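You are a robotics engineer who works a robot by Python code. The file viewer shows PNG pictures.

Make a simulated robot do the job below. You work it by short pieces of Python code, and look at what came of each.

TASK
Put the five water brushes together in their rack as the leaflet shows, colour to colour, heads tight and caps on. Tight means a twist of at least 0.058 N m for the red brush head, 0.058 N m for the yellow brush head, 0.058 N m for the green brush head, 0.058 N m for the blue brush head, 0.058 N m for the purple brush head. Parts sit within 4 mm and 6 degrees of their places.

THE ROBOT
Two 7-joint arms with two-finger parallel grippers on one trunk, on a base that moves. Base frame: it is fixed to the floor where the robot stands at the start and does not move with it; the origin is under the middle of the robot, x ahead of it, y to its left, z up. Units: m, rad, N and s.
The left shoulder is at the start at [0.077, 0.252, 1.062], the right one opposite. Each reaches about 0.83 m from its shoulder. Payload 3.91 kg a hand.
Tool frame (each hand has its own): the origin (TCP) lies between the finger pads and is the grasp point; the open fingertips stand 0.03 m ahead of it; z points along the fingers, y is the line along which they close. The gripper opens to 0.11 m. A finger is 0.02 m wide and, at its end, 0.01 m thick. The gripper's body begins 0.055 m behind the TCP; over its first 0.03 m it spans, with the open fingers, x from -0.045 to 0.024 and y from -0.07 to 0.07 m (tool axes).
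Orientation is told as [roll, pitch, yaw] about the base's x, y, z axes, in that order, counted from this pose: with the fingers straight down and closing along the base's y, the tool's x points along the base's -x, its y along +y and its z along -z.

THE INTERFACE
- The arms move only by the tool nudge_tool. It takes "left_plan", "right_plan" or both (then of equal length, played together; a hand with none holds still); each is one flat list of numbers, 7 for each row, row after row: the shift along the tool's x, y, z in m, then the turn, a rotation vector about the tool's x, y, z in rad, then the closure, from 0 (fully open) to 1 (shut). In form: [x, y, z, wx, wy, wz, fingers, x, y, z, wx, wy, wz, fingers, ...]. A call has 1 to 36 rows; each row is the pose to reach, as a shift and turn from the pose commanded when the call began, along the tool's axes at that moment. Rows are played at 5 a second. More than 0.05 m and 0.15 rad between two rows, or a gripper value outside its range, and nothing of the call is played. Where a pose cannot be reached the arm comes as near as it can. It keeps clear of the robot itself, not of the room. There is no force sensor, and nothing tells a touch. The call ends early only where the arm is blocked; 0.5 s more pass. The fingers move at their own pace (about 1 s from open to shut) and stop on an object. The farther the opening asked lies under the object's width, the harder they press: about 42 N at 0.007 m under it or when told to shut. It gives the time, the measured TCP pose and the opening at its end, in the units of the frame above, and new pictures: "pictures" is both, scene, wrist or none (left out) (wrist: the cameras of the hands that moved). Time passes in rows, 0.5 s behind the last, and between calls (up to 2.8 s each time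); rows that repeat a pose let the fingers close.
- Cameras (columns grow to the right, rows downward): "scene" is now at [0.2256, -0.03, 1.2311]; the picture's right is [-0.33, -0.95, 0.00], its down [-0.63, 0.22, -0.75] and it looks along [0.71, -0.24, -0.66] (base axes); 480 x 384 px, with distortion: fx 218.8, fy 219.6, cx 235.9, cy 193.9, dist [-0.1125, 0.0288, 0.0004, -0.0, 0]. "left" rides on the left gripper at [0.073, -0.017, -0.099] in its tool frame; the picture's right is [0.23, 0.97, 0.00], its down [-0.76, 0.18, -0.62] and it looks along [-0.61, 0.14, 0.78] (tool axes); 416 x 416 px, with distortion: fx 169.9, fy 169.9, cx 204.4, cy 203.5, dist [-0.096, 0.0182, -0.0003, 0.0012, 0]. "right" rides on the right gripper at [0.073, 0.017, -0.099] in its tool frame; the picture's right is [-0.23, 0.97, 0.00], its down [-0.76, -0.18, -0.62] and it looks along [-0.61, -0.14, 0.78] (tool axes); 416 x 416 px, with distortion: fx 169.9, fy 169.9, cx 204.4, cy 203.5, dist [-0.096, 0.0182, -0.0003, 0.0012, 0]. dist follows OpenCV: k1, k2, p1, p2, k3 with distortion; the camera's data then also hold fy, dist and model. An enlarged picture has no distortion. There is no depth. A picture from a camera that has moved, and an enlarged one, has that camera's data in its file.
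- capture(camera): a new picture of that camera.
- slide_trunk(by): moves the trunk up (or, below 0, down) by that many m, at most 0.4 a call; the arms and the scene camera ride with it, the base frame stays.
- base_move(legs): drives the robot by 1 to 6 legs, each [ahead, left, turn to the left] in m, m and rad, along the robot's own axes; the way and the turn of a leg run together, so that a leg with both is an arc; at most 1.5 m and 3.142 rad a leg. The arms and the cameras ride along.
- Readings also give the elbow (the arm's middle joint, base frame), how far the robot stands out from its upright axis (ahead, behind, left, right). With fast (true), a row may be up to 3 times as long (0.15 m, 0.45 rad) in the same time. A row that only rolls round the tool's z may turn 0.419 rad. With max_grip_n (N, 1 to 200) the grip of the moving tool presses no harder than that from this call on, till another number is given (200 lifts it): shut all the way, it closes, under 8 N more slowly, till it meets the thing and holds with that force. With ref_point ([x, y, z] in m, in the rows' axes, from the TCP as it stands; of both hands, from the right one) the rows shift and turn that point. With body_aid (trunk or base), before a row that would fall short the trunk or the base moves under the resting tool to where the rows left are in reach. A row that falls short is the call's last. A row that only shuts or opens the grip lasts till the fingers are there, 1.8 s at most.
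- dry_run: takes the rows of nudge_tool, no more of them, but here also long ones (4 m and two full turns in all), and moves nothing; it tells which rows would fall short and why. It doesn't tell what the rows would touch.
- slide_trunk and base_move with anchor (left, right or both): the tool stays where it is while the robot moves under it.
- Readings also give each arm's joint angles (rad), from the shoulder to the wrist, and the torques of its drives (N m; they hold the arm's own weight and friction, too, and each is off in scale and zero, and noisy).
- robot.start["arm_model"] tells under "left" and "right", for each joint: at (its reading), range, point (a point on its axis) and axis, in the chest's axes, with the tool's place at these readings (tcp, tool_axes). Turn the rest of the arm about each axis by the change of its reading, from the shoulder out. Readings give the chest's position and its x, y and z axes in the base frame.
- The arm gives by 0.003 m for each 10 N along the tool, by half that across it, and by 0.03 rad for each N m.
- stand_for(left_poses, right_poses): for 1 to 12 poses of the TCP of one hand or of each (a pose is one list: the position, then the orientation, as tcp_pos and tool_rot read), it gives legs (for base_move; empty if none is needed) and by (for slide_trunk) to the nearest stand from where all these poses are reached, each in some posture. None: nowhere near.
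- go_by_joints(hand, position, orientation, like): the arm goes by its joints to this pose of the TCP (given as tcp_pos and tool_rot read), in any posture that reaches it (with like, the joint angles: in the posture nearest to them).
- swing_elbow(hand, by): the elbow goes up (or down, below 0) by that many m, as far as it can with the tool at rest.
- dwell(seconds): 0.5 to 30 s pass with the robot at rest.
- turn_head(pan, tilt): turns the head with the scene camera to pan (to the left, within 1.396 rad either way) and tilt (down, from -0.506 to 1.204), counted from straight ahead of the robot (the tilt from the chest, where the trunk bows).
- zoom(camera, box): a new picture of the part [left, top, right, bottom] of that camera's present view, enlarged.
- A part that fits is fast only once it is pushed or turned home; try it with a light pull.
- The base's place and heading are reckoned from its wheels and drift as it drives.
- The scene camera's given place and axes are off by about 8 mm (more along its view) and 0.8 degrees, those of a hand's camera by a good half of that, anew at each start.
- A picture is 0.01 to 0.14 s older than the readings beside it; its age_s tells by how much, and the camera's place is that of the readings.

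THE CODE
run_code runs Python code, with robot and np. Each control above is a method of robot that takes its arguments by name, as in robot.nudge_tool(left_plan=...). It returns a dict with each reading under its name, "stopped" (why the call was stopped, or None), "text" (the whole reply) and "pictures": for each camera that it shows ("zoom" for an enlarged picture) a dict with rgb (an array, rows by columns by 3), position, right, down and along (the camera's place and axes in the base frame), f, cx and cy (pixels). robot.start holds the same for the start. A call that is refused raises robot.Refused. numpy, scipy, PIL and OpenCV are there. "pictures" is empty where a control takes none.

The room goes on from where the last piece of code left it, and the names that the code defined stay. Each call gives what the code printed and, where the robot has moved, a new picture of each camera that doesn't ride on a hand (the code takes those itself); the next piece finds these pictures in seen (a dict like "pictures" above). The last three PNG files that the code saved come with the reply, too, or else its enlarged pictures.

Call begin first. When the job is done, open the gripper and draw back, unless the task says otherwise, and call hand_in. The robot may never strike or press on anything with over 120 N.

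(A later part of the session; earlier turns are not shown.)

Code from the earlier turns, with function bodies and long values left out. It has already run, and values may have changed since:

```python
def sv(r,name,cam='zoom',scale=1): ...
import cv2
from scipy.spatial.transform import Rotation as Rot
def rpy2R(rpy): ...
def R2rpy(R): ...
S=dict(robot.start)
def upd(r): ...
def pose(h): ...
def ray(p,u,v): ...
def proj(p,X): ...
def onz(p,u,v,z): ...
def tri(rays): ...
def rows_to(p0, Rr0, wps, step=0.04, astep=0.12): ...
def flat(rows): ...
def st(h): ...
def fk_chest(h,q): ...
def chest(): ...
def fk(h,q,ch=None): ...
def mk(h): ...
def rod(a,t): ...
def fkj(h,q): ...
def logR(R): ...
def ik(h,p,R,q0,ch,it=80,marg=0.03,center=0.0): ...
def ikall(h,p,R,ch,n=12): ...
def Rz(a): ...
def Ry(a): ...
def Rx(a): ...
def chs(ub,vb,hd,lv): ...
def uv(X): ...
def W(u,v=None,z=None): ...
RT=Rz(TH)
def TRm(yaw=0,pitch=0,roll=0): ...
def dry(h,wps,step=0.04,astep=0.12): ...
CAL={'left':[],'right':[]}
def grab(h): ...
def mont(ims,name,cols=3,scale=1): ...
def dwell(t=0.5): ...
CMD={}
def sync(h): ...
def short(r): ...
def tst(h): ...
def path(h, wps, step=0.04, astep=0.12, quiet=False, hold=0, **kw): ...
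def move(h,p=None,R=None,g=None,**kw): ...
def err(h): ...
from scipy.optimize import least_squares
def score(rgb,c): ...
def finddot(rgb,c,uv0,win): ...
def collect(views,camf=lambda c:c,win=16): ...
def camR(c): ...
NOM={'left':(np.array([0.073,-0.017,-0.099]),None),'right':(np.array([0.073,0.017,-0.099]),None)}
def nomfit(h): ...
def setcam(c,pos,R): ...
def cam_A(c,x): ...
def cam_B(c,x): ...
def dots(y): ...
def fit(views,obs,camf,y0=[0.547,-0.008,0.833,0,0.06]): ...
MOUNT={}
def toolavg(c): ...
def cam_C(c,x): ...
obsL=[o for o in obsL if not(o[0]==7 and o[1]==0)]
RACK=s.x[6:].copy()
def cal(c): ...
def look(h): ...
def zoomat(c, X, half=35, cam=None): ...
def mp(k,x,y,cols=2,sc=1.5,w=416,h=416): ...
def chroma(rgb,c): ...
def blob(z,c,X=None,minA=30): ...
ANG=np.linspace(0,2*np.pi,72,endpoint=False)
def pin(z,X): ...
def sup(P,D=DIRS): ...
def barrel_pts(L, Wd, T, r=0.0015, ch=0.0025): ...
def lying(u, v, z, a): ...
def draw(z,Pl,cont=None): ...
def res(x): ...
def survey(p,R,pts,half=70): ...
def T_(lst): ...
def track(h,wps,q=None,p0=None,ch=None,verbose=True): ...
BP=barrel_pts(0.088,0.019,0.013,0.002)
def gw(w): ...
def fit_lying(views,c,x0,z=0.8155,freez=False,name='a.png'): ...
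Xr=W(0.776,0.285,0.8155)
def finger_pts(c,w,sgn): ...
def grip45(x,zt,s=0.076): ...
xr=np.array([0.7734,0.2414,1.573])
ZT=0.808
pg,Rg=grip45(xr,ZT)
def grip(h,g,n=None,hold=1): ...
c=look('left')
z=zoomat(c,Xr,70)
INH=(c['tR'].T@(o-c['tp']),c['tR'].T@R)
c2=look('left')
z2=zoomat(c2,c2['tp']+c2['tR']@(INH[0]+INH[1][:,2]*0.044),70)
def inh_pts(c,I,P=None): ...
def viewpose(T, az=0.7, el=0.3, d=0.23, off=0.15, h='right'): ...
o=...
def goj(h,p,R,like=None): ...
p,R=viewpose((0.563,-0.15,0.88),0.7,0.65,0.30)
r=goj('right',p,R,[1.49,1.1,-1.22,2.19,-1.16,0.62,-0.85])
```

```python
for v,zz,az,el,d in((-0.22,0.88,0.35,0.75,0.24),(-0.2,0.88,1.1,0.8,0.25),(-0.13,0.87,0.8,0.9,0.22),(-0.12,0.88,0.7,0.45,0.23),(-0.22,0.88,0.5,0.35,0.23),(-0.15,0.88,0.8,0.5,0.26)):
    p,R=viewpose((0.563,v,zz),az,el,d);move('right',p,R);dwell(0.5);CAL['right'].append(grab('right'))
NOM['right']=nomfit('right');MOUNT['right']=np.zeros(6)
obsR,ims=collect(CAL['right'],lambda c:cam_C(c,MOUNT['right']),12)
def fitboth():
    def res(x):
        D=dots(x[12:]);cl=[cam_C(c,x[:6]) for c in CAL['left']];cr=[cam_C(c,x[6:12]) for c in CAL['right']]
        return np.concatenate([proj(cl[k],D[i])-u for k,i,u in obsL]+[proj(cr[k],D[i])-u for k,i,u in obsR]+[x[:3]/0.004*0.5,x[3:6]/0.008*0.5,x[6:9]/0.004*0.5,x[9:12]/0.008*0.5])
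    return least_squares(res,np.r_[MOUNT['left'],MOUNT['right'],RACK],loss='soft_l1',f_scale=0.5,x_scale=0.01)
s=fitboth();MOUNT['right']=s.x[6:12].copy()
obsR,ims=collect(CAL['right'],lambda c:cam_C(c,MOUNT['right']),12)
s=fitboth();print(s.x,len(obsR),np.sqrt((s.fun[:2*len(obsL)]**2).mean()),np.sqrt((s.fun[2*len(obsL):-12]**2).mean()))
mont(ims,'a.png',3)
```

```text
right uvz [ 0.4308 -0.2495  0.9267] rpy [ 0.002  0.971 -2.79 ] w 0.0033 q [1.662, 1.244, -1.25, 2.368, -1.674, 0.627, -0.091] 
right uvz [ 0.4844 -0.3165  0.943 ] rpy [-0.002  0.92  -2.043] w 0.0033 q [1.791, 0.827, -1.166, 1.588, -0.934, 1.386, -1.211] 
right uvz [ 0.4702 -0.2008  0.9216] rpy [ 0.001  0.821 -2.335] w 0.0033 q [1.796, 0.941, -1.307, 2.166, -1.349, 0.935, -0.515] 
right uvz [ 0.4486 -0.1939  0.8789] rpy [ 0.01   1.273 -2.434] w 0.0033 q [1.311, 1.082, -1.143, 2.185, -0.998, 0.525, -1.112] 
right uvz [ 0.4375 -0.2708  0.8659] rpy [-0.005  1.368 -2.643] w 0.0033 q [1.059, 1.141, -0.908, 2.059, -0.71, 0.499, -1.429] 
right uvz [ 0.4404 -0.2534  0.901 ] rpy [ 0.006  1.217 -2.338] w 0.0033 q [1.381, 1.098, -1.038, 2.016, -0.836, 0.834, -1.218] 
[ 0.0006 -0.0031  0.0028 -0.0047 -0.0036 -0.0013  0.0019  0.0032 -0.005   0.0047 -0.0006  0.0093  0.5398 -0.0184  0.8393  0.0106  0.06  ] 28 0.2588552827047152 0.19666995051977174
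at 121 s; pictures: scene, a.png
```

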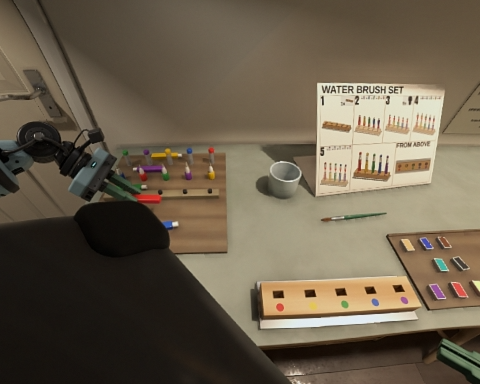

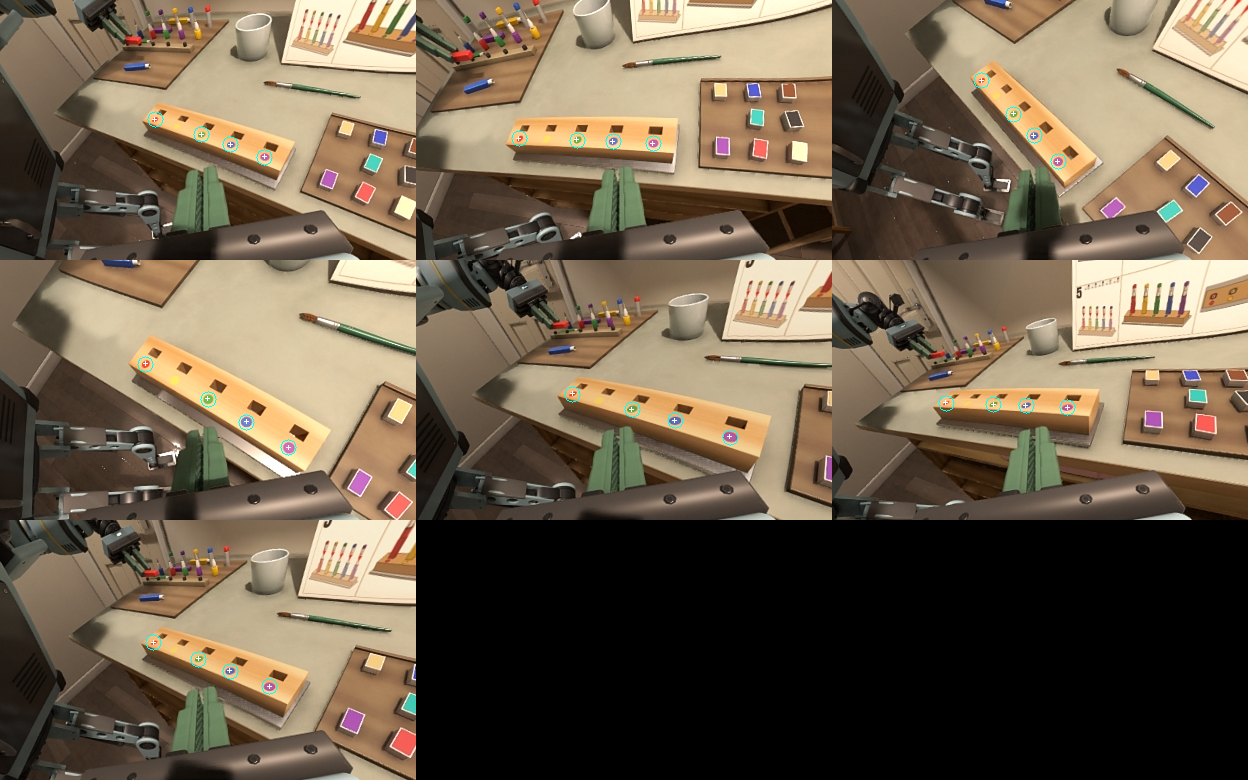

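```python
MOUNT['left']=s.x[:6].copy();MOUNT['right']=s.x[6:12].copy();RACK=s.x[12:].copy();DOT=dots(RACK);AR=RACK[3];RK=RT@Rz(AR)
HOLE=DOT+RK@np.array([0.023,0,0]);UP=np.array([0,0,1.])
q2=np.sqrt(0.5);IR=np.array([[0,q2,-q2],[1,0,0],[0,-q2,-q2]]);INH=(np.array([0.038,0.0003,0.0703]),IR)
Rins=TRm(np.pi+AR,-np.pi/4)
def rview(i,z=0.865,az=0.7,el=0.45,d=0.24,off=0.15):
    T=uv(HOLE[i]);T[2]=z;p,R=viewpose(T,az,el,d,off);return move('right',p,R,quiet=True)
rview(0);tst('right')
r=path('left',[(W(0.774,0.318,0.98),None),(W(0.68,0.03,1.02),TRm(2.7,-0.4)),(HOLE[0]+UP*0.05-Rins@INH[0],Rins)])
print(uv(S['left_elbow']))
move('left',HOLE[0]+UP*0.010-Rins@INH[0],Rins,step=0.015);dwell(0.5);print(err('left'))
def hole_pts(i,dz=0): return np.array([[a*0.007,b*0.010,dz] for a in(-1,1) for b in(-1,1)])@RK.T+HOLE[i]
def dot_pts(i,r=0.0075): return np.array([[r*np.cos(t),r*np.sin(t),0] for t in ANG])+DOT[i]
cl=look('left');cr=look('right')
zl=zoomat(cl,HOLE[0]+UP*0.01,36);zr=zoomat(cr,HOLE[0]+UP*0.02,36)
P=inh_pts(cl,INH)
mont([draw(z,[P,hole_pts(0),dot_pts(0)]) for z in(zl,zr)],'a.png',2,1.5);mont([cl['rgb'],cr['rgb']],'b.png',2)
```

```text
right uvz [ 0.4414 -0.0957  0.8691] rpy [-0.016  1.268 -2.457] w 0.0033 q [1.401, 1.007, -1.419, 2.407, -1.752, 0.298, -0.422] 
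left uvz [ 0.5853 -0.0162  0.9673] rpy [-0.004 -0.785 -3.129] w 0.0178 q [1.99, 0.853, -1.361, 2.03, -0.869, 1.395, 1.965] 
[0.8094 0.277  1.0609]
left uvz [ 0.585  -0.0154  0.9268] rpy [-0.004 -0.786 -3.129] w 0.0178 q [1.916, 0.855, -1.4, 2.03, -0.944, 1.353, 1.915] 
(array([-0.4,  2.3,  1.3]), array([ 2.8,  0.6, -1.1]))
at 129 s; pictures: scene, a.png, b.png
```

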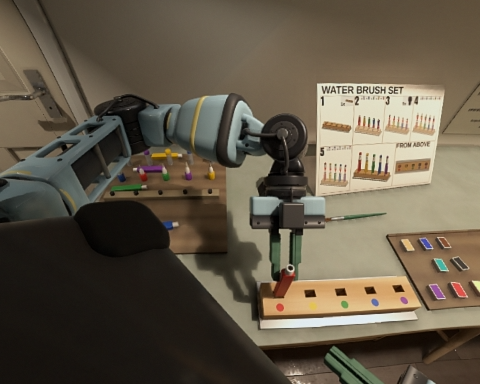

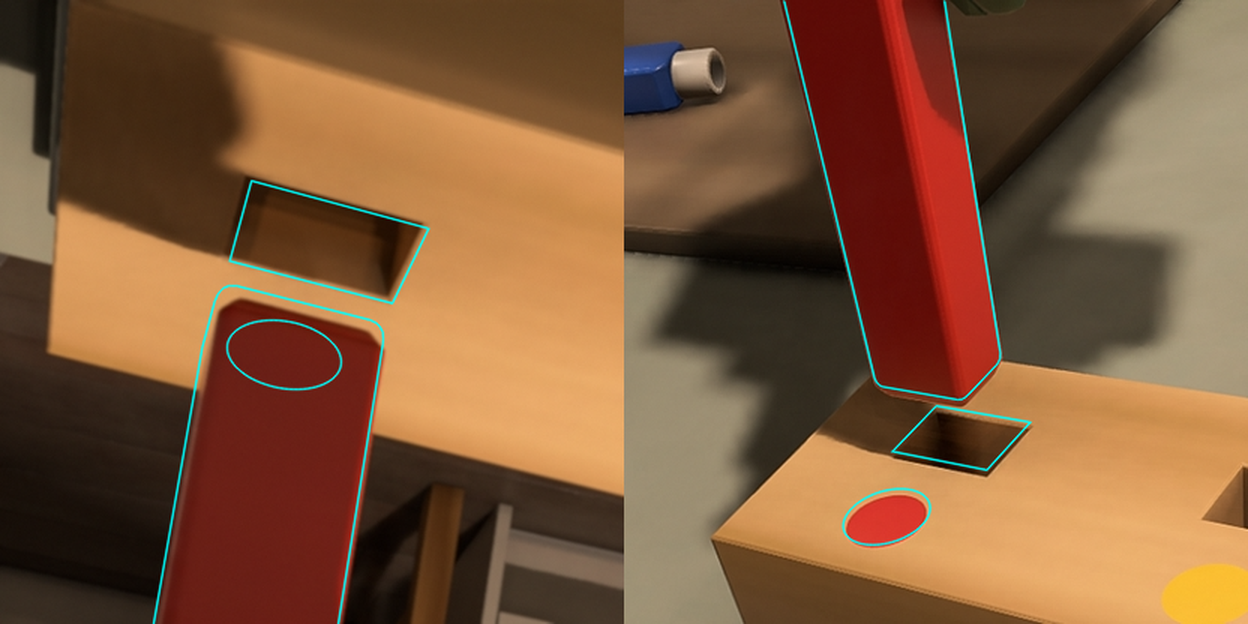

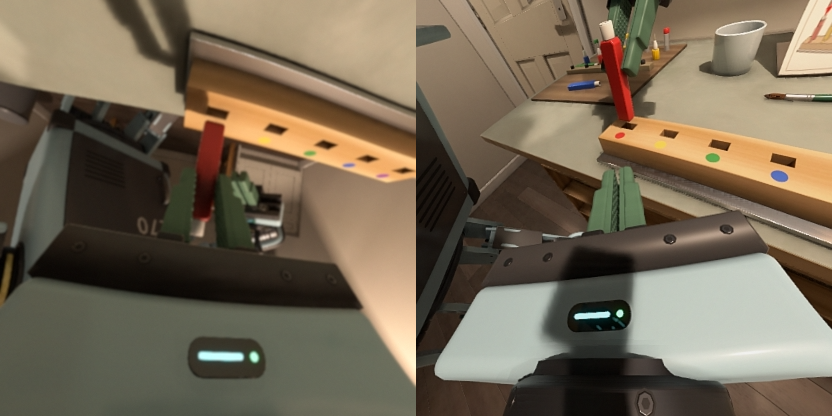

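```python
def samples(z,Pw,Pm,step=4,keep=None):
    q=pin(z,Pw);idx=cv2.convexHull(q.astype(np.float32),returnPoints=False)[:,0];cen=q[idx].mean(0)
    a=q[idx];b=q[np.roll(idx,-1)];Ls=np.linalg.norm(b-a,axis=1);cum=np.r_[0,np.cumsum(Ls)]
    t=np.arange(0,cum[-1],step);k=np.searchsorted(cum,t,side='right')-1;f=((t-cum[k])/np.maximum(Ls[k],1e-9))[:,None]
    d=(b-a)[k];n=np.stack([d[:,1],-d[:,0]],1);n/=np.linalg.norm(n,axis=1)[:,None]+1e-12
    n*=np.sign(((a[k]-cen)*n).sum(1))[:,None]
    Xm=Pm[idx][k]*(1-f)+Pm[np.roll(idx,-1)][k]*f
    if keep is not None: m=keep(Xm,n);Xm,n=Xm[m],n[m]
    return Xm,n
def feat(z,mode):
    key='F'+mode
    if key not in z:
        f=cv2.GaussianBlur(z['rgb'].astype(np.float32),(0,0),0.7)
        if mode=='any': z[key]=np.sqrt(f+4)
        elif mode=='dark': z[key]=-np.sqrt(f.sum(2)/3+4)[...,None]*1.7
        elif mode=='bright': z[key]=np.sqrt(f[...,2]+4)[...,None]*1.7
    return z[key]
def search(z,q,n,Rng,mode='any',thr=0.12):
    F=feat(z,mode);H,Wd=F.shape[:2];t=np.arange(-Rng-1,Rng+1.01,0.5);tn=np.stack([-n[:,1],n[:,0]],1);pr=0
    for s_ in(-1.5,0,1.5):
        P=q[:,None]+t[None,:,None]*n[:,None]+s_*tn[:,None]
        pr=pr+cv2.remap(F,P[...,0].astype(np.float32),P[...,1].astype(np.float32),cv2.INTER_LINEAR,borderMode=cv2.BORDER_REPLICATE).reshape(len(q),len(t),-1)/3
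    g=(pr[:,4:]-pr[:,:-4])/2;tt=t[2:-2]
    g=np.linalg.norm(g,axis=2) if mode=='any' else np.maximum(-g[...,0],0)
    w=g*np.exp(-0.5*(tt/(Rng*1.0))**2);j=w.argmax(1);ok=(j>0)&(j<len(tt)-1);j=np.clip(j,1,len(tt)-2);i=np.arange(len(q))
    a,b,c=g[i,j-1],g[i,j],g[i,j+1];den=a-2*b+c;dl=np.clip(np.where(den<-1e-6,0.5*(a-c)/np.minimum(den,-1e-6),0),-1,1)*0.5
    ok&=(b>thr)&(q[:,0]>3)&(q[:,0]<Wd-4)&(q[:,1]>3)&(q[:,1]<H-4)
    return q+n*(tt[j]+dl)[:,None],ok
def efit(items,x0,prior=None,rngs=(12,7,4,3),xs=None):
    # items: (view, model pts, f(x,pts)->world pts, mode, keep)
    x=np.array(x0,float)
    for Rng in rngs:
        D=[]
        for z,Pm,f,mode,keep in items:
            Xm,n=samples(z,f(x,Pm),Pm,3,keep)
            if len(Xm)==0: continue
            e,ok=search(z,pin(z,f(x,Xm)),n,Rng,mode);D.append((z,Xm[ok],n[ok],e[ok],f))
        def res(x):
            r=[((pin(z,f(x,Xm))-e)*n).sum(1) for z,Xm,n,e,f in D if len(Xm)]
            return np.concatenate(r+([prior(x)] if prior else []))
        s=least_squares(res,x,loss='cauchy',f_scale=max(0.7,Rng/4),x_scale=xs if xs is not None else 1e-3);x=s.x
    return x,np.median(np.abs(s.fun)),D
def show(z,Pl,D=None,sc=1.5):
    im=cv2.resize(z['rgb'],None,fx=sc,fy=sc,interpolation=cv2.INTER_CUBIC)
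    for P in Pl:
        hh=cv2.convexHull((((pin(z,P)+0.5)*sc-0.5)*16).astype(np.int32));cv2.polylines(im,[hh],True,(0,255,255),1,cv2.LINE_AA,4)
    for d in (D or []):
        if d[0] is z:
            for e in d[3][::2]: cv2.circle(im,tuple(int(round(v)) for v in (e+0.5)*sc-0.5),1,(255,0,255),-1)
    return im
def reg(z,sets,rngs=(10,6,3)):
    # shift the camera sideways so that the known shapes fit
    f=lambda x,P:P+x[0]*z['right']+x[1]*z['down']
    x,m,D=efit([(z,P,f,mode,keep) for P,mode,keep in sets],[0,0],rngs=rngs,prior=lambda x:x/0.002)
    z['position']=z['position']-x[0]*z['right']-x[1]*z['down'];return x*1000,m
print(reg(zl,[(hole_pts(0),'dark',None)]),reg(zr,[(hole_pts(0),'dark',None),(dot_pts(0,0.007),'any',None)]))
def fit_barrel(zs,o,R,smax=0.045):
    f=lambda x,P:(P@(Rot.from_rotvec(x[3:6]).as_matrix()@R).T)+o+x[:3]
    x,m,D=efit([(z,BP,f,'any',lambda X,n:X[:,2]<smax) for z in zs],np.zeros(6),prior=lambda x:np.r_[x[:3]/0.003,x[3:]/0.01],xs=[1e-3]*3+[0.02]*3)
    return o+x[:3],Rot.from_rotvec(x[3:6]).as_matrix()@R,m,D
o,R,m,D=fit_barrel([zl,zr],cl['tp']+cl['tR']@INH[0],cl['tR']@INH[1])
print('offset mm',RK.T@(o-HOLE[0])*1000,'axis',RK.T@R[:,2],'wide',RK.T@R[:,0],m)
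mont([show(z,[BP@R.T+o,hole_pts(0),dot_pts(0,0.007)],D) for z in(zl,zr)],'a.png',2)
```

```text
(array([-0.6089, -0.5784]), np.float64(0.25314987012763224)) (array([-0.0049,  1.0652]), np.float64(0.44402484883326))
offset mm [-1.0251  0.7546 11.9188] axis [-0.0156 -0.0058  0.9999] wide [-0.0408 -0.9991 -0.0065] 0.31583899097115165
at 129 s; pictures: a.png
```

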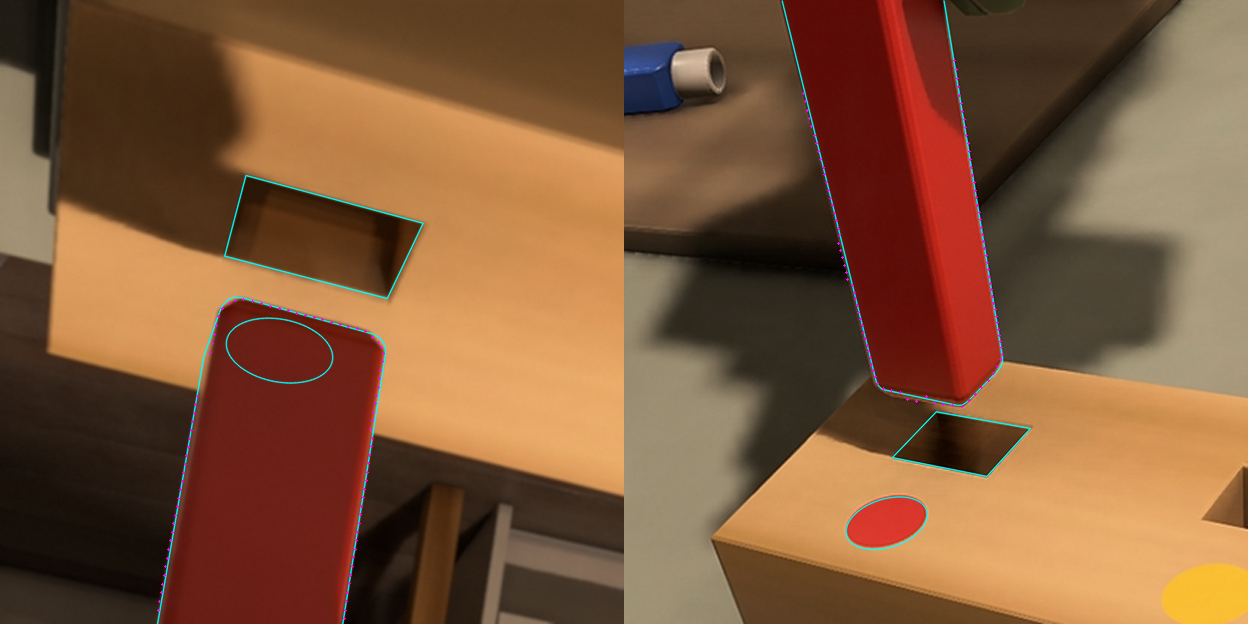

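```python
def correct(h,o,ax,target,tiltgain=1.0,**kw):
    # move so that the held part's point o goes to target and its axis ax stands up
    p,R=CMD[h];rv=np.cross(ax,UP)*tiltgain;dR=Rot.from_rotvec(rv).as_matrix()
    return move(h,target+dR@(p-o),dR@R,**kw)
def meas_barrel(i,name='a.png',hint=None):
    cl=look('left');cr=look('right')
    zl=zoomat(cl,HOLE[i]+UP*0.01,36);zr=zoomat(cr,HOLE[i]+UP*0.015,36)
    a=reg(zl,[(hole_pts(i),'dark',lambda X,n:(X-HOLE[i])@RK[:,0]>-0.005)]);b=reg(zr,[(hole_pts(i),'dark',lambda X,n:n[:,1]>0),(dot_pts(i,0.007),'any',None)])
    o,R,m,D=fit_barrel([zl,zr],cl['tp']+cl['tR']@INH[0],cl['tR']@INH[1])
    print('reg',a[0].round(1),b[0].round(1),'offset mm',(RK.T@(o-HOLE[i])*1000).round(2),'axis',(RK.T@R[:,2]).round(3),'wide',(RK.T@R[:,0]).round(3),round(m,2))
    if name: mont([show(z,[BP@R.T+o,hole_pts(i),dot_pts(i,0.007)],D) for z in(zl,zr)],name,2)
    return o,R
correct('left',o,R[:,2],HOLE[0]+UP*0.004,0.7,step=0.005);dwell(0.5);print(err('left'))
o,R=meas_barrel(0)
```

```text
left uvz [ 0.5859 -0.0159  0.918 ] rpy [-0.004 -0.792 -3.128] w 0.0178 q [1.899, 0.857, -1.405, 2.019, -0.951, 1.347, 1.895] 
(array([-1.6,  2.2,  0.4]), array([ 5.5, -4.2,  1.3]))
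reg [-0.7 -0.2] [0.2 0.9] offset mm [-0.83  0.84  3.04] axis [ 0.009 -0.005  1.   ] wide [-0.024 -1.    -0.004] 0.53
at 130 s; pictures: scene, a.png
```

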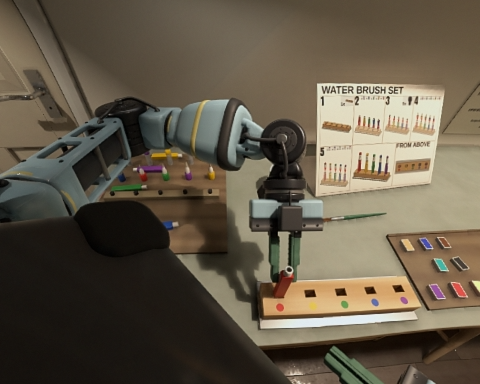

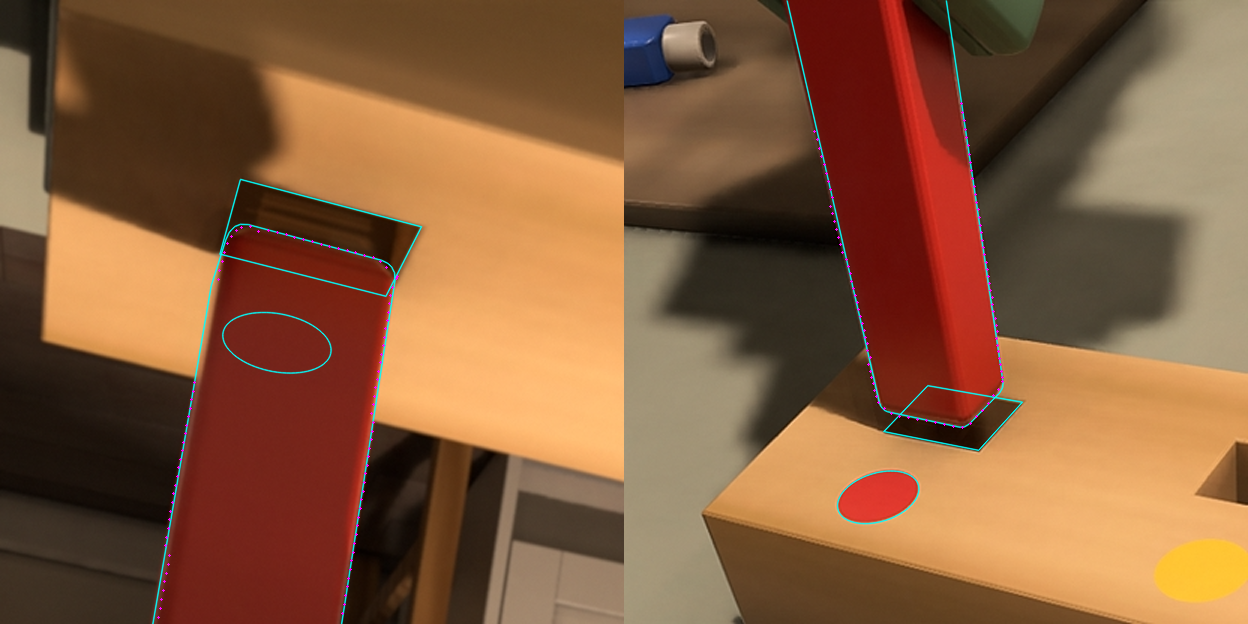

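```python
def shift(h,d,**kw): return move(h,CMD[h][0]+RK@np.array(d,float),**kw)
shift('left',[0.0008,-0.0008,0],quiet=True)
shift('left',[0,0,-0.009],step=0.002);print(err('left'),S['left_joint torques'])
o,R=meas_barrel(0)
```

```text
left uvz [ 0.5878 -0.0165  0.9092] rpy [-0.004 -0.801 -3.128] w 0.0178 q [1.878, 0.857, -1.412, 2.007, -0.96, 1.342, 1.873] 
(array([-0.5,  2.4,  0.5]), array([ 6.8,  4.8, -0.1])) [16.39, 1.14, 8.91, 2.63, 0.35, -0.53, -0.03]
reg [0.7 0.1] [-0.   0.9] offset mm [ 1.92  1.32 -6.22] axis [ 0.01  -0.012  1.   ] wide [ 0.026 -1.    -0.012] 0.54
at 132 s; pictures: scene, a.png
```

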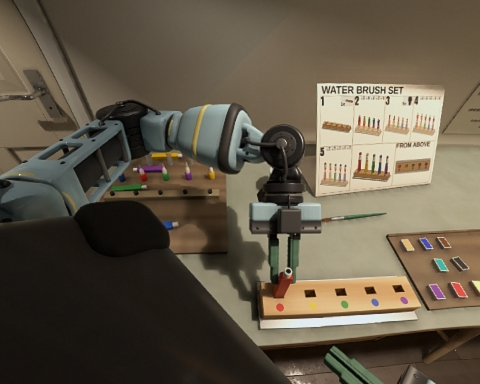

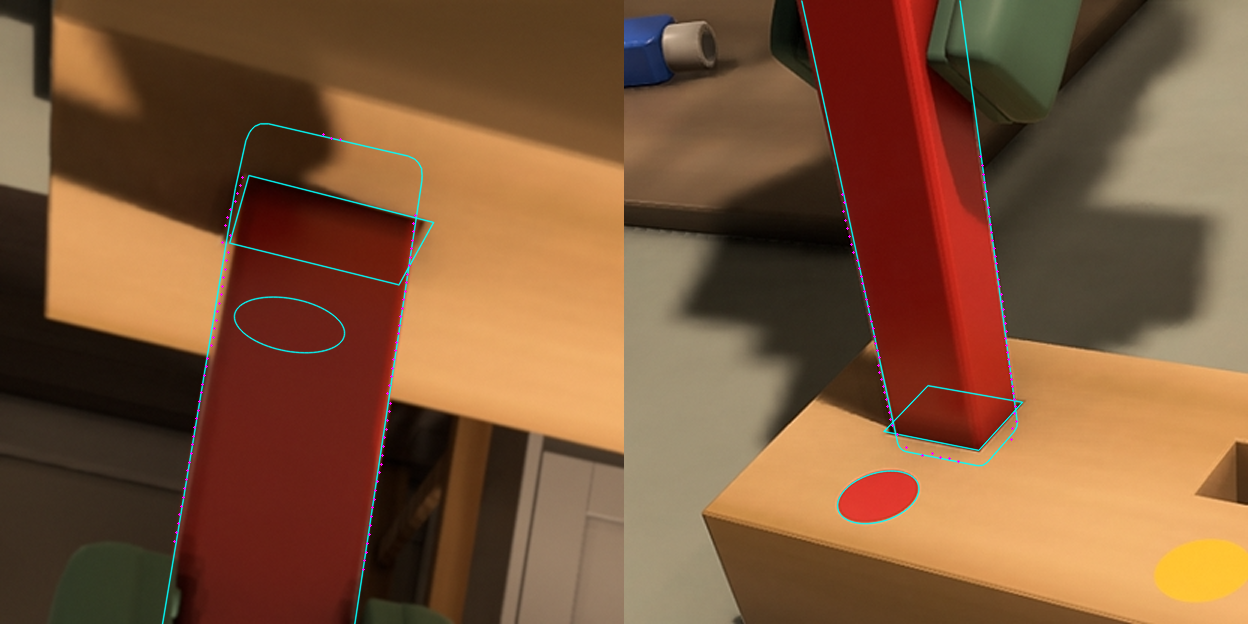

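```python
def tiltabout(h,pt,rv,d=(0,0,0),**kw):
    p,R=CMD[h];dR=Rot.from_rotvec(RK@np.array(rv,float)).as_matrix();return move(h,pt+dR@(p-pt)+RK@np.array(d,float),dR@R,**kw)
tiltabout('left',HOLE[0],[-0.005,-0.010,0],[-0.0004,-0.0003,-0.008],step=0.002);print(err('left'),S['left_joint torques'])
shift('left',[0,0,-0.013],step=0.002);print(err('left'),S['left_joint torques'])
def sideview(X,half=60,name='a.png',hs=('left','right'),sc=1.5,polys=[]):
    zs=[zoomat(look(h),X,half) for h in hs];mont([show(z,polys,None,sc) for z in zs],name,2);return zs
zs=sideview(HOLE[0]+UP*0.03)
```

```text
left uvz [ 0.5882 -0.0171  0.9016] rpy [ 0.01  -0.792 -3.135] w 0.0178 q [1.868, 0.859, -1.417, 2.012, -0.981, 1.328, 1.866] 
(array([1. , 1.7, 0.6]), array([2. , 5.8, 2.9])) [15.72, 0.17, 9.01, 2.51, 0.37, -0.52, -0.08]
left uvz [ 0.587  -0.0163  0.8888] rpy [ 0.002 -0.792 -3.135] w 0.0178 q [1.845, 0.852, -1.431, 2.004, -1.004, 1.318, 1.854] 
(array([-0.2,  2.6,  0.8]), array([ 7.6,  5.8, -2.8])) [17.11, -0.02, 9.26, 2.55, 0.37, -1.03, -0.04]
at 135 s; pictures: scene, a.png
```

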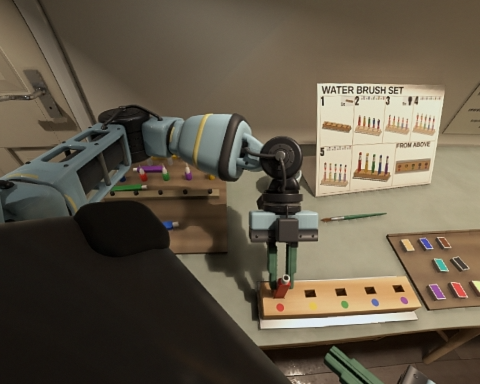

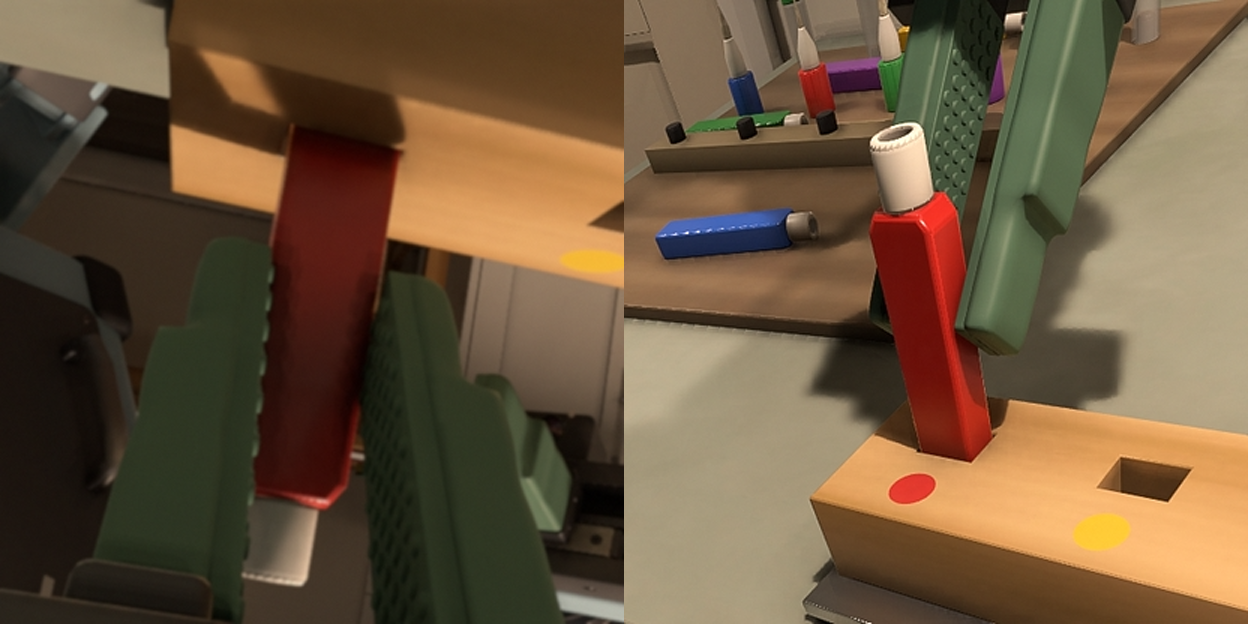

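```python
def tq(h='left'): return np.array(S[h+'_joint torques'])
for k in range(3):
    shift('left',[0,0,-0.002],quiet=True);print(uv(pose('left')[0]),err('left'),tq())
za=zoomat(look('right'),HOLE[0]+UP*0.045,50)
grip('left',gw(0.032))
zb=zoomat(look('right'),HOLE[0]+UP*0.045,50)
print(err('left'))
mont([show(za,[dot_pts(0,0.007)]),show(zb,[dot_pts(0,0.007)])],'a.png',2)
```

```text
[ 0.5859 -0.0183  0.8868] (array([-1.3,  0.5,  0.8]), array([ 4.8,  6.8, -1.9])) [16.07  1.28  9.09  2.82  0.34 -0.84 -0.1 ]
[ 0.5868 -0.0172  0.8849] (array([-0.4,  1.6,  0.9]), array([ 4.1,  6.8, -1.2])) [14.49  1.12  7.92  2.58 -0.02 -0.39 -0.12]
[ 0.587  -0.0177  0.8848] (array([-0.2,  1.1,  2.8]), array([ 7.6, 10.8, -0.8])) [13.22  0.27  7.11  1.98 -0.57 -0.68 -0.22]
width 0.0319
(array([-1. ,  1.4,  0. ]), array([ 6.2,  2.8, -0.4]))
at 137 s; pictures: scene, a.png
```

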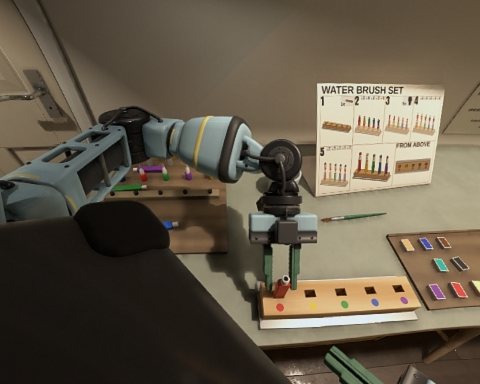

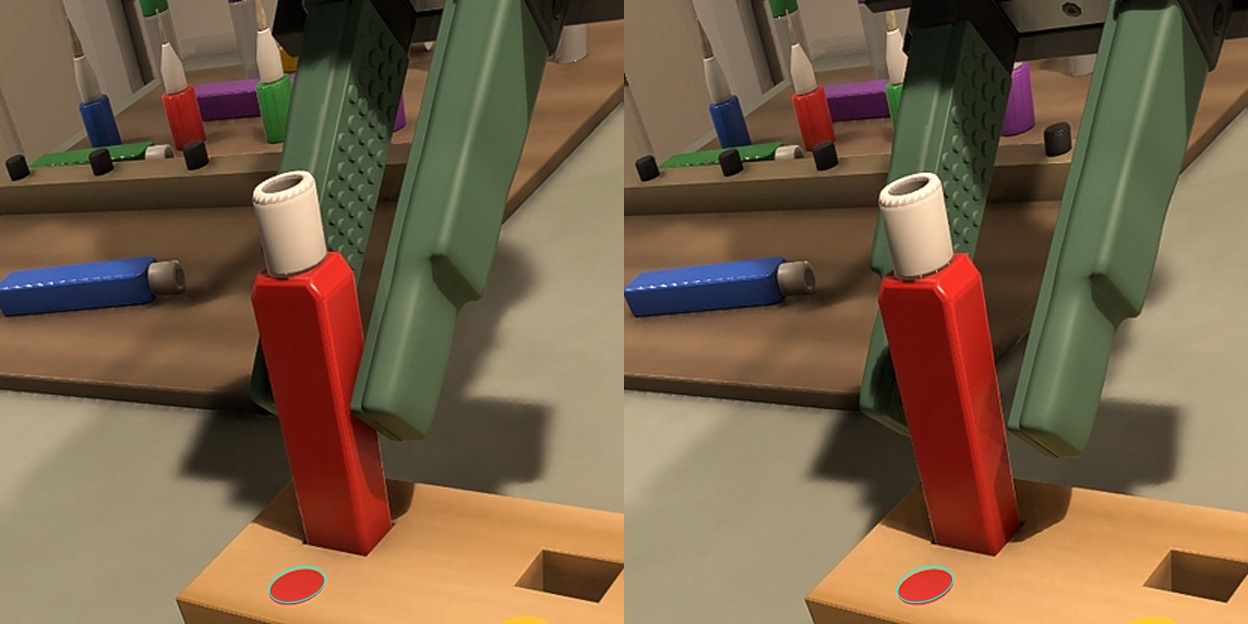

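```python
def retreat45():
    p,R=CMD['left'];return path('left',[(p-R[:,2]*0.045,None),(p-R[:,2]*0.045+UP*0.08,None)],step=0.025)
retreat45()
xb=np.array([0.7155,0.2995,-1.3368]);pg,Rg=grip45(xb,ZT)
track('left',[(W(0.70,0.1,1.0),TRm(1.5,0)),(W(0.72,0.2,0.97),TRm(0,0)),(pg+UP*0.08,Rg),(pg,Rg),(pg+UP*0.1,Rg),(W(0.72,0.15,1.0),TRm(0,0)),(W(0.68,0.03,1.02),TRm(2.7,-0.4))])
```

```text
left uvz [ 0.6179 -0.0183  0.9948] rpy [ 0.003 -0.786 -3.134] w 0.0319 q [2.014, 0.864, -1.302, 1.932, -0.819, 1.506, 1.925] 
[0.7 0.1 1. ] err 0.0000 marg 0.08 [ 2.03  1.14 -1.07  2.32 -1.3   1.9   0.37] elbow [0.8  0.37 1.08] wrist [0.7  0.1  1.19]
[0.72 0.2  0.97] err 0.0000 marg 0.05 [ 1.87  1.58 -1.01  2.46 -1.32  1.77 -1.44] elbow [0.73 0.5  1.09] wrist [0.72 0.2  1.16]
[0.733 0.226 0.918] err 0.0002 marg 0.00 [ 2.6   1.16 -2.25  2.18 -1.22  2.   -2.7 ] elbow [0.79 0.39 1.14] wrist [0.76 0.09 1.05]
[0.733 0.226 0.838] err 0.0000 marg 0.19 [ 2.42  1.1  -2.32  2.12 -1.37  1.82 -2.72] elbow [0.8  0.37 1.11] wrist [0.76 0.09 0.97]
[0.733 0.226 0.938] err 0.0000 marg 0.00 [ 2.73  1.14 -2.33  2.19 -1.17  2.01 -2.72] elbow [0.78 0.39 1.16] wrist [0.76 0.09 1.07]
[0.72 0.15 1.  ] err 0.0001 marg 0.00 [ 2.97  1.34 -2.09  2.36 -1.22  1.67 -1.36] elbow [0.76 0.45 1.15] wrist [0.72 0.15 1.19]
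[0.68 0.03 1.02] err 0.0000 marg 0.00 [ 2.97  0.74 -2.33  1.94 -0.66  1.44  1.16] elbow [0.75 0.3  1.27] wrist [ 0.75 -0.    1.19]
at 138 s; pictures: scene
```

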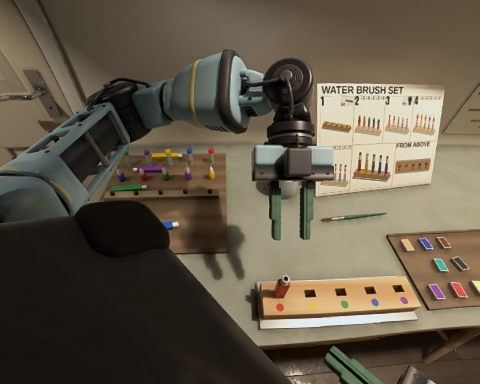

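```python
BP=barrel_pts(0.088,0.0187,0.0127,0.002)
ZB=0.8148
def locate(c_,x0,name='a.png',half=62,keep=None):
    o,R=lying(x0[0],x0[1],ZB,x0[2]);c=look('left');z=zoomat(c,o+R[:,2]*0.044,half)
    def f(x,P):
        o,R=lying(x[0],x[1],ZB,x[2]);return P@R.T+o
    x=np.array(x0,float)
    if keep is None:
        o,R,x=fit_lying([z],c_,x0,z=ZB,name=None);x=x[:3]
    x,m,D=efit([(z,BP,f,'any',keep)],x,rngs=(5,3) if keep is None else (10,6,3),xs=[1e-3,1e-3,0.02])
    print(c_,'edge fit',x,round(m,2));o,R=lying(x[0],x[1],ZB,x[2])
    im=show(z,[f(x,BP)],D)
    if name: mont([im],name,1)
    c['im']=im;c['inh']=(c['tR'].T@(o-c['tp']),c['tR'].T@R)
    return x,c
def gripv(x,s=0.05,yaw=None,z=0.002):
    return W(x[0]+np.cos(x[2])*s,x[1]+np.sin(x[2])*s,ZT+0.03+z),TRm(yaw,0)
pg,Rg=gripv(xb,0.06,xb[2]+np.pi)
path('left',[(W(0.72,0.08,0.99),TRm(2.2,0)),(pg+W(0.01,-0.005,0.06),Rg)]);dwell(0.5)
xb,c=locate('blue',xb)
```

```text
left uvz [0.7381 0.2362 0.9036] rpy [-0.    -0.004  1.803] w 0.0319 q [1.887, 1.759, -1.306, 2.47, -1.513, 1.566, 0.175] 
blue bottom u,v,heading,z [ 0.7139  0.2998 -1.337   0.8148] rms 1.62
blue edge fit [ 0.7137  0.2997 -1.3378] 0.51
at 143 s; pictures: scene, a.png
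```

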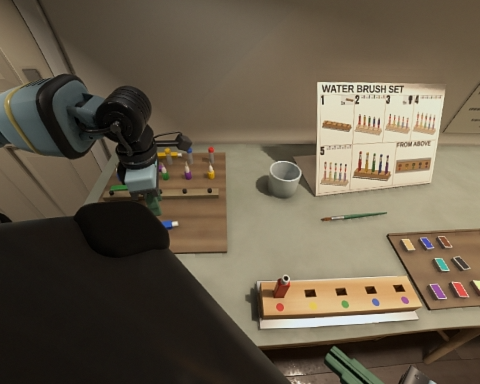

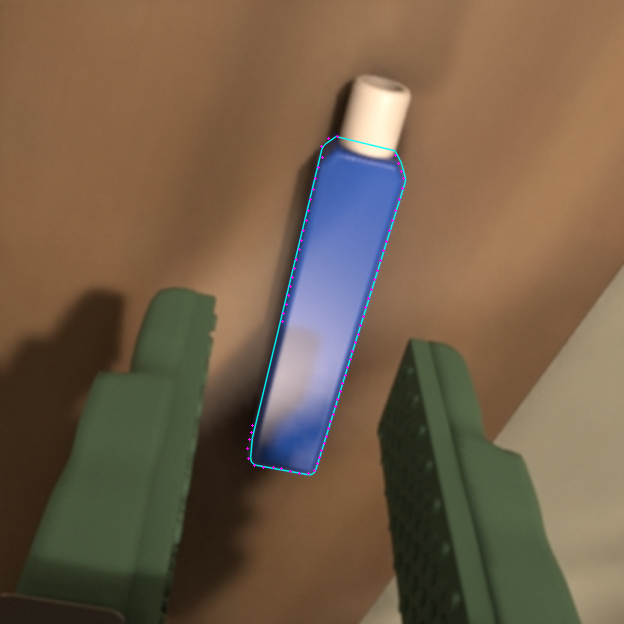

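```python
STG=np.array([0.768,0.240,np.pi/2])
def chk(r):
    if r['bad']: raise RuntimeError('move fell short')
    return r
def lean(yaw): return TRm(yaw,0)
pg,Rg=gripv(xb,0.06,xb[2]+np.pi)
chk(path('left',[(pg+UP*0.02,Rg)],step=0.02,quiet=True));chk(move('left',pg,Rg,step=0.008));print(err('left'),tq())
grip('left',1.0,22)
ps_,Rs_=gripv(STG,0.06,STG[2]+np.pi)
chk(path('left',[(pg+W(0.005,0,0.05),Rg),((pg+ps_)/2+UP*0.06,TRm(3.25,0)),(ps_+UP*0.05,Rs_)],step=0.02))
c=look('left');mont([c['rgb']],'a.png',1,1.5)
```

```text
left uvz [0.7284 0.2409 0.8429] rpy [-0.    -0.004  1.803] w 0.0319 q [1.749, 1.765, -1.44, 2.496, -1.712, 1.382, 0.211] 
(array([ 0.9, -0.4,  2.9]), array([ 3.9,  0.9, -0.8])) [ 2.9   4.58  7.34  2.79 -0.14 -0.13  0.08]
width 0.018
left uvz [0.7697 0.3003 0.8923] rpy [ 0.    -0.001 -1.569] w 0.018 q [1.885, 1.96, -1.419, 2.384, -1.553, 1.473, 2.801]
at 152 s; pictures: scene, a.png
```

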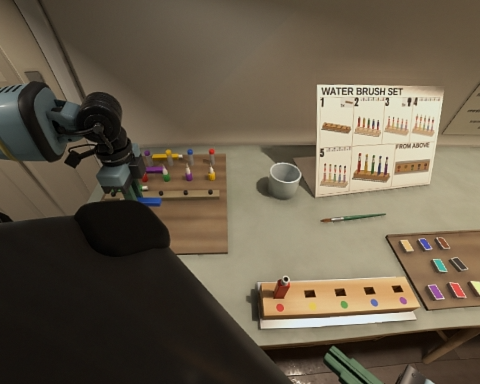

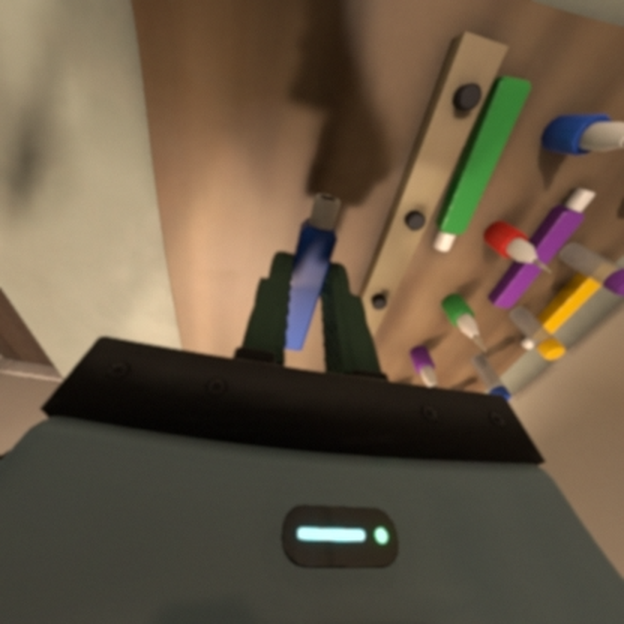

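```python
chk(move('left',ps_+UP*0.012,Rs_,step=0.02,quiet=True));chk(move('left',ps_,Rs_,step=0.005));print(err('left'),tq())
grip('left',gw(0.034))
chk(path('left',[(ps_+UP*0.06,Rs_),(ps_+W(0.01,0.01,0.07),TRm(3.1,0)),(W(0.785,0.33,0.905),TRm(1.57,0.1))],quiet=True));dwell(0.5)
xs_,c=locate('blue',STG)
```

```text
left uvz [0.7677 0.3003 0.8421] rpy [ 0.     0.    -1.572] w 0.018 q [1.822, 1.93, -1.546, 2.37, -1.677, 1.326, 2.824] 
(array([-0.3,  0.3,  2.1]), array([ 0. , -0. , -1.2])) [-0.39  4.04  7.02  2.33 -0.07 -0.45  0.06]
width 0.0339
blue bottom u,v,heading,z [0.7669 0.2424 1.566  0.8148] rms 1.09
blue edge fit [0.7669 0.2421 1.5698] 0.75
at 161 s; pictures: scene, a.png
```

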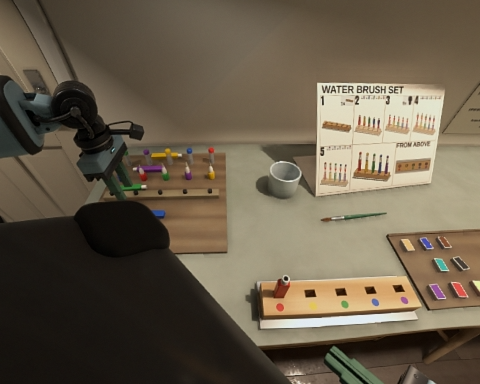

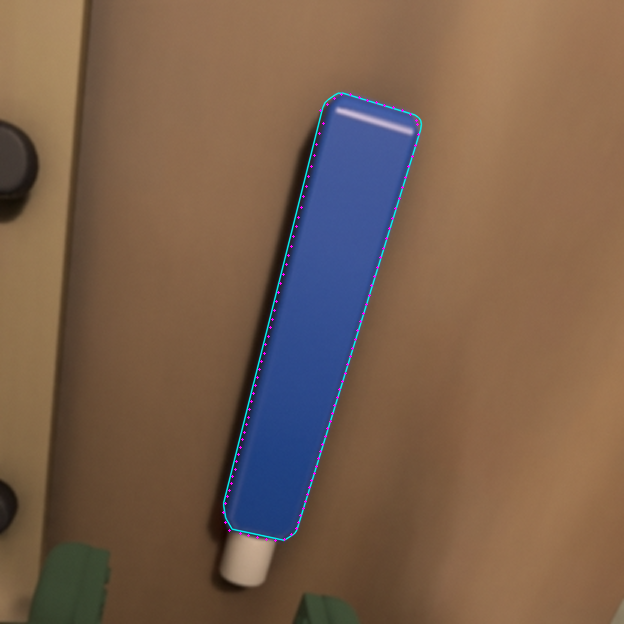

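```python
def pick45(x):
    pg,Rg=grip45(x,ZT)
    chk(path('left',[(pg+UP*0.05,Rg),(pg+UP*0.015,Rg)],step=0.02,quiet=True));dwell(0.5)
    c=look('left');e=c['tp']-CMD['left'][0];print('pre err',uv(e)*1000)
    chk(move('left',pg-np.clip(e,-0.002,0.002),Rg,step=0.006,quiet=True));print(err('left'),tq())
    grip('left',1.0,22);assert 0.016<S['left_grip_width']<0.020
    chk(move('left',CMD['left'][0]+UP*0.05,Rg,step=0.02,quiet=True))
    chk(move('left',W(0.774,0.318,0.98),quiet=True))
def to_hole(i):
    rview(i)
    t=HOLE[i]-Rins@INH[0]
    chk(path('left',[(W(0.68,0.03,1.03),TRm(2.7,-0.4)),(t+W(0.03,0,0.10),Rins),(t+UP*0.05,Rins)]));print('elbow',uv(S['left_elbow']))
    chk(move('left',t+UP*0.009+W(0,-0.0015,0),Rins,step=0.015,quiet=True));dwell(0.5);print(err('left'))
    return meas_barrel(i)
pick45(xs_)
o,R=to_hole(3)
```

```text
pre err [ 0.4047 -1.2549 -0.238 ]
(array([-0.3,  0.7,  0.5]), array([4.4, 1.4, 2.8])) [-6.31 -3.82  8.51  3.5   0.31 -0.49  0.  ]
width 0.0179
left uvz [ 0.585  -0.1976  0.9658] rpy [ 0.002 -0.792 -3.132] w 0.0179 q [2.063, 0.325, -1.419, 1.326, -0.887, 1.491, 1.819] 
elbow [0.7603 0.1078 1.0639]
(array([-2. ,  1.2, -0.8]), array([-1.5,  5.6,  0.2]))
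reg [-0.1  0.3] [1.1 1.2] offset mm [-3.21 -0.36  5.72] axis [0.004 0.01  1.   ] wide [-0.009 -1.     0.01 ] 0.62
at 176 s; pictures: scene, a.png
```

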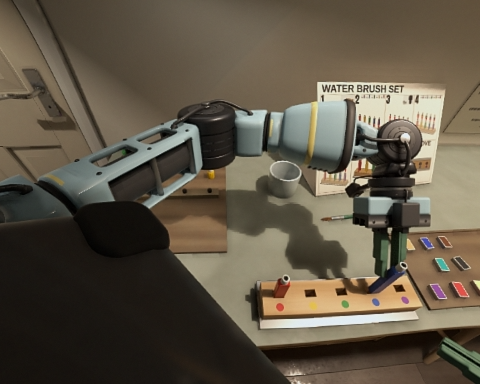

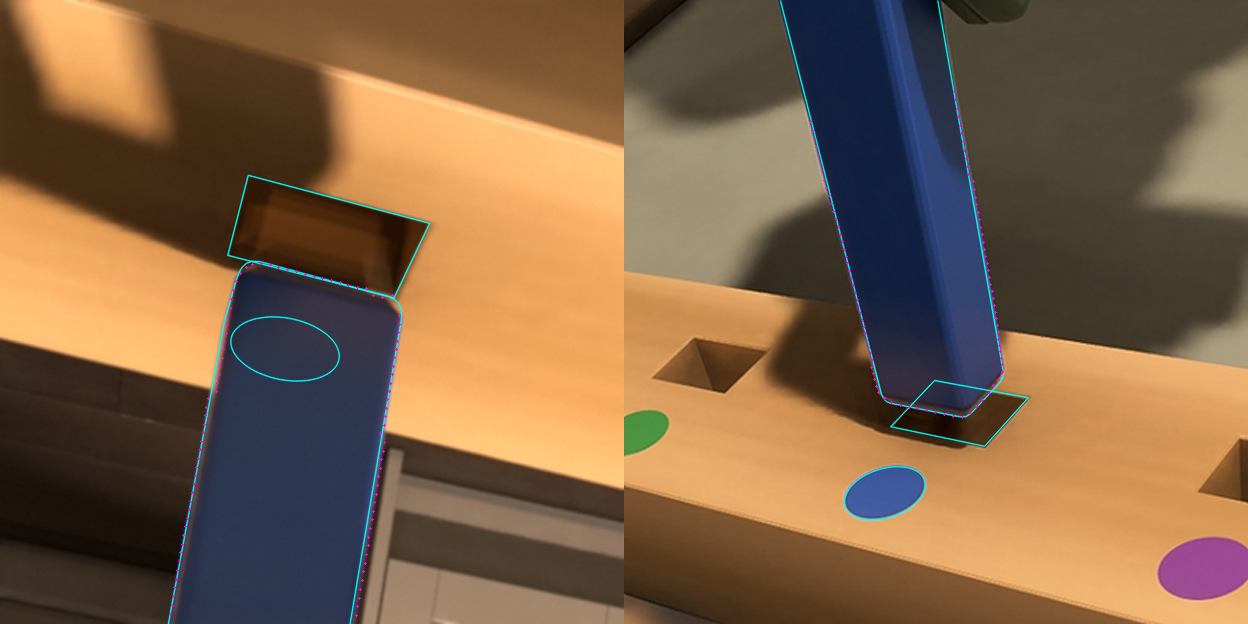

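```python
def align_barrel(i,o,R,h=0.004):
    for k in range(4):
        e=RK.T@(o-HOLE[i])
        if np.abs(e[:2]).max()<0.0008 and e[2]<h+0.002: break
        chk(correct('left',o,R[:,2],HOLE[i]+UP*h,0.5 if k==0 else 0,step=0.004,quiet=True));dwell(0.5)
        o,R=meas_barrel(i)
    return o,R
o,R=align_barrel(3,o,R)
```

```text
reg [ 0.1 -0.1] [1.2 1.2] offset mm [-0.06  0.09  4.89] axis [-0.02  -0.018  1.   ] wide [ 0.034 -0.999 -0.018] 0.6
at 177 s; pictures: scene, a.png
```

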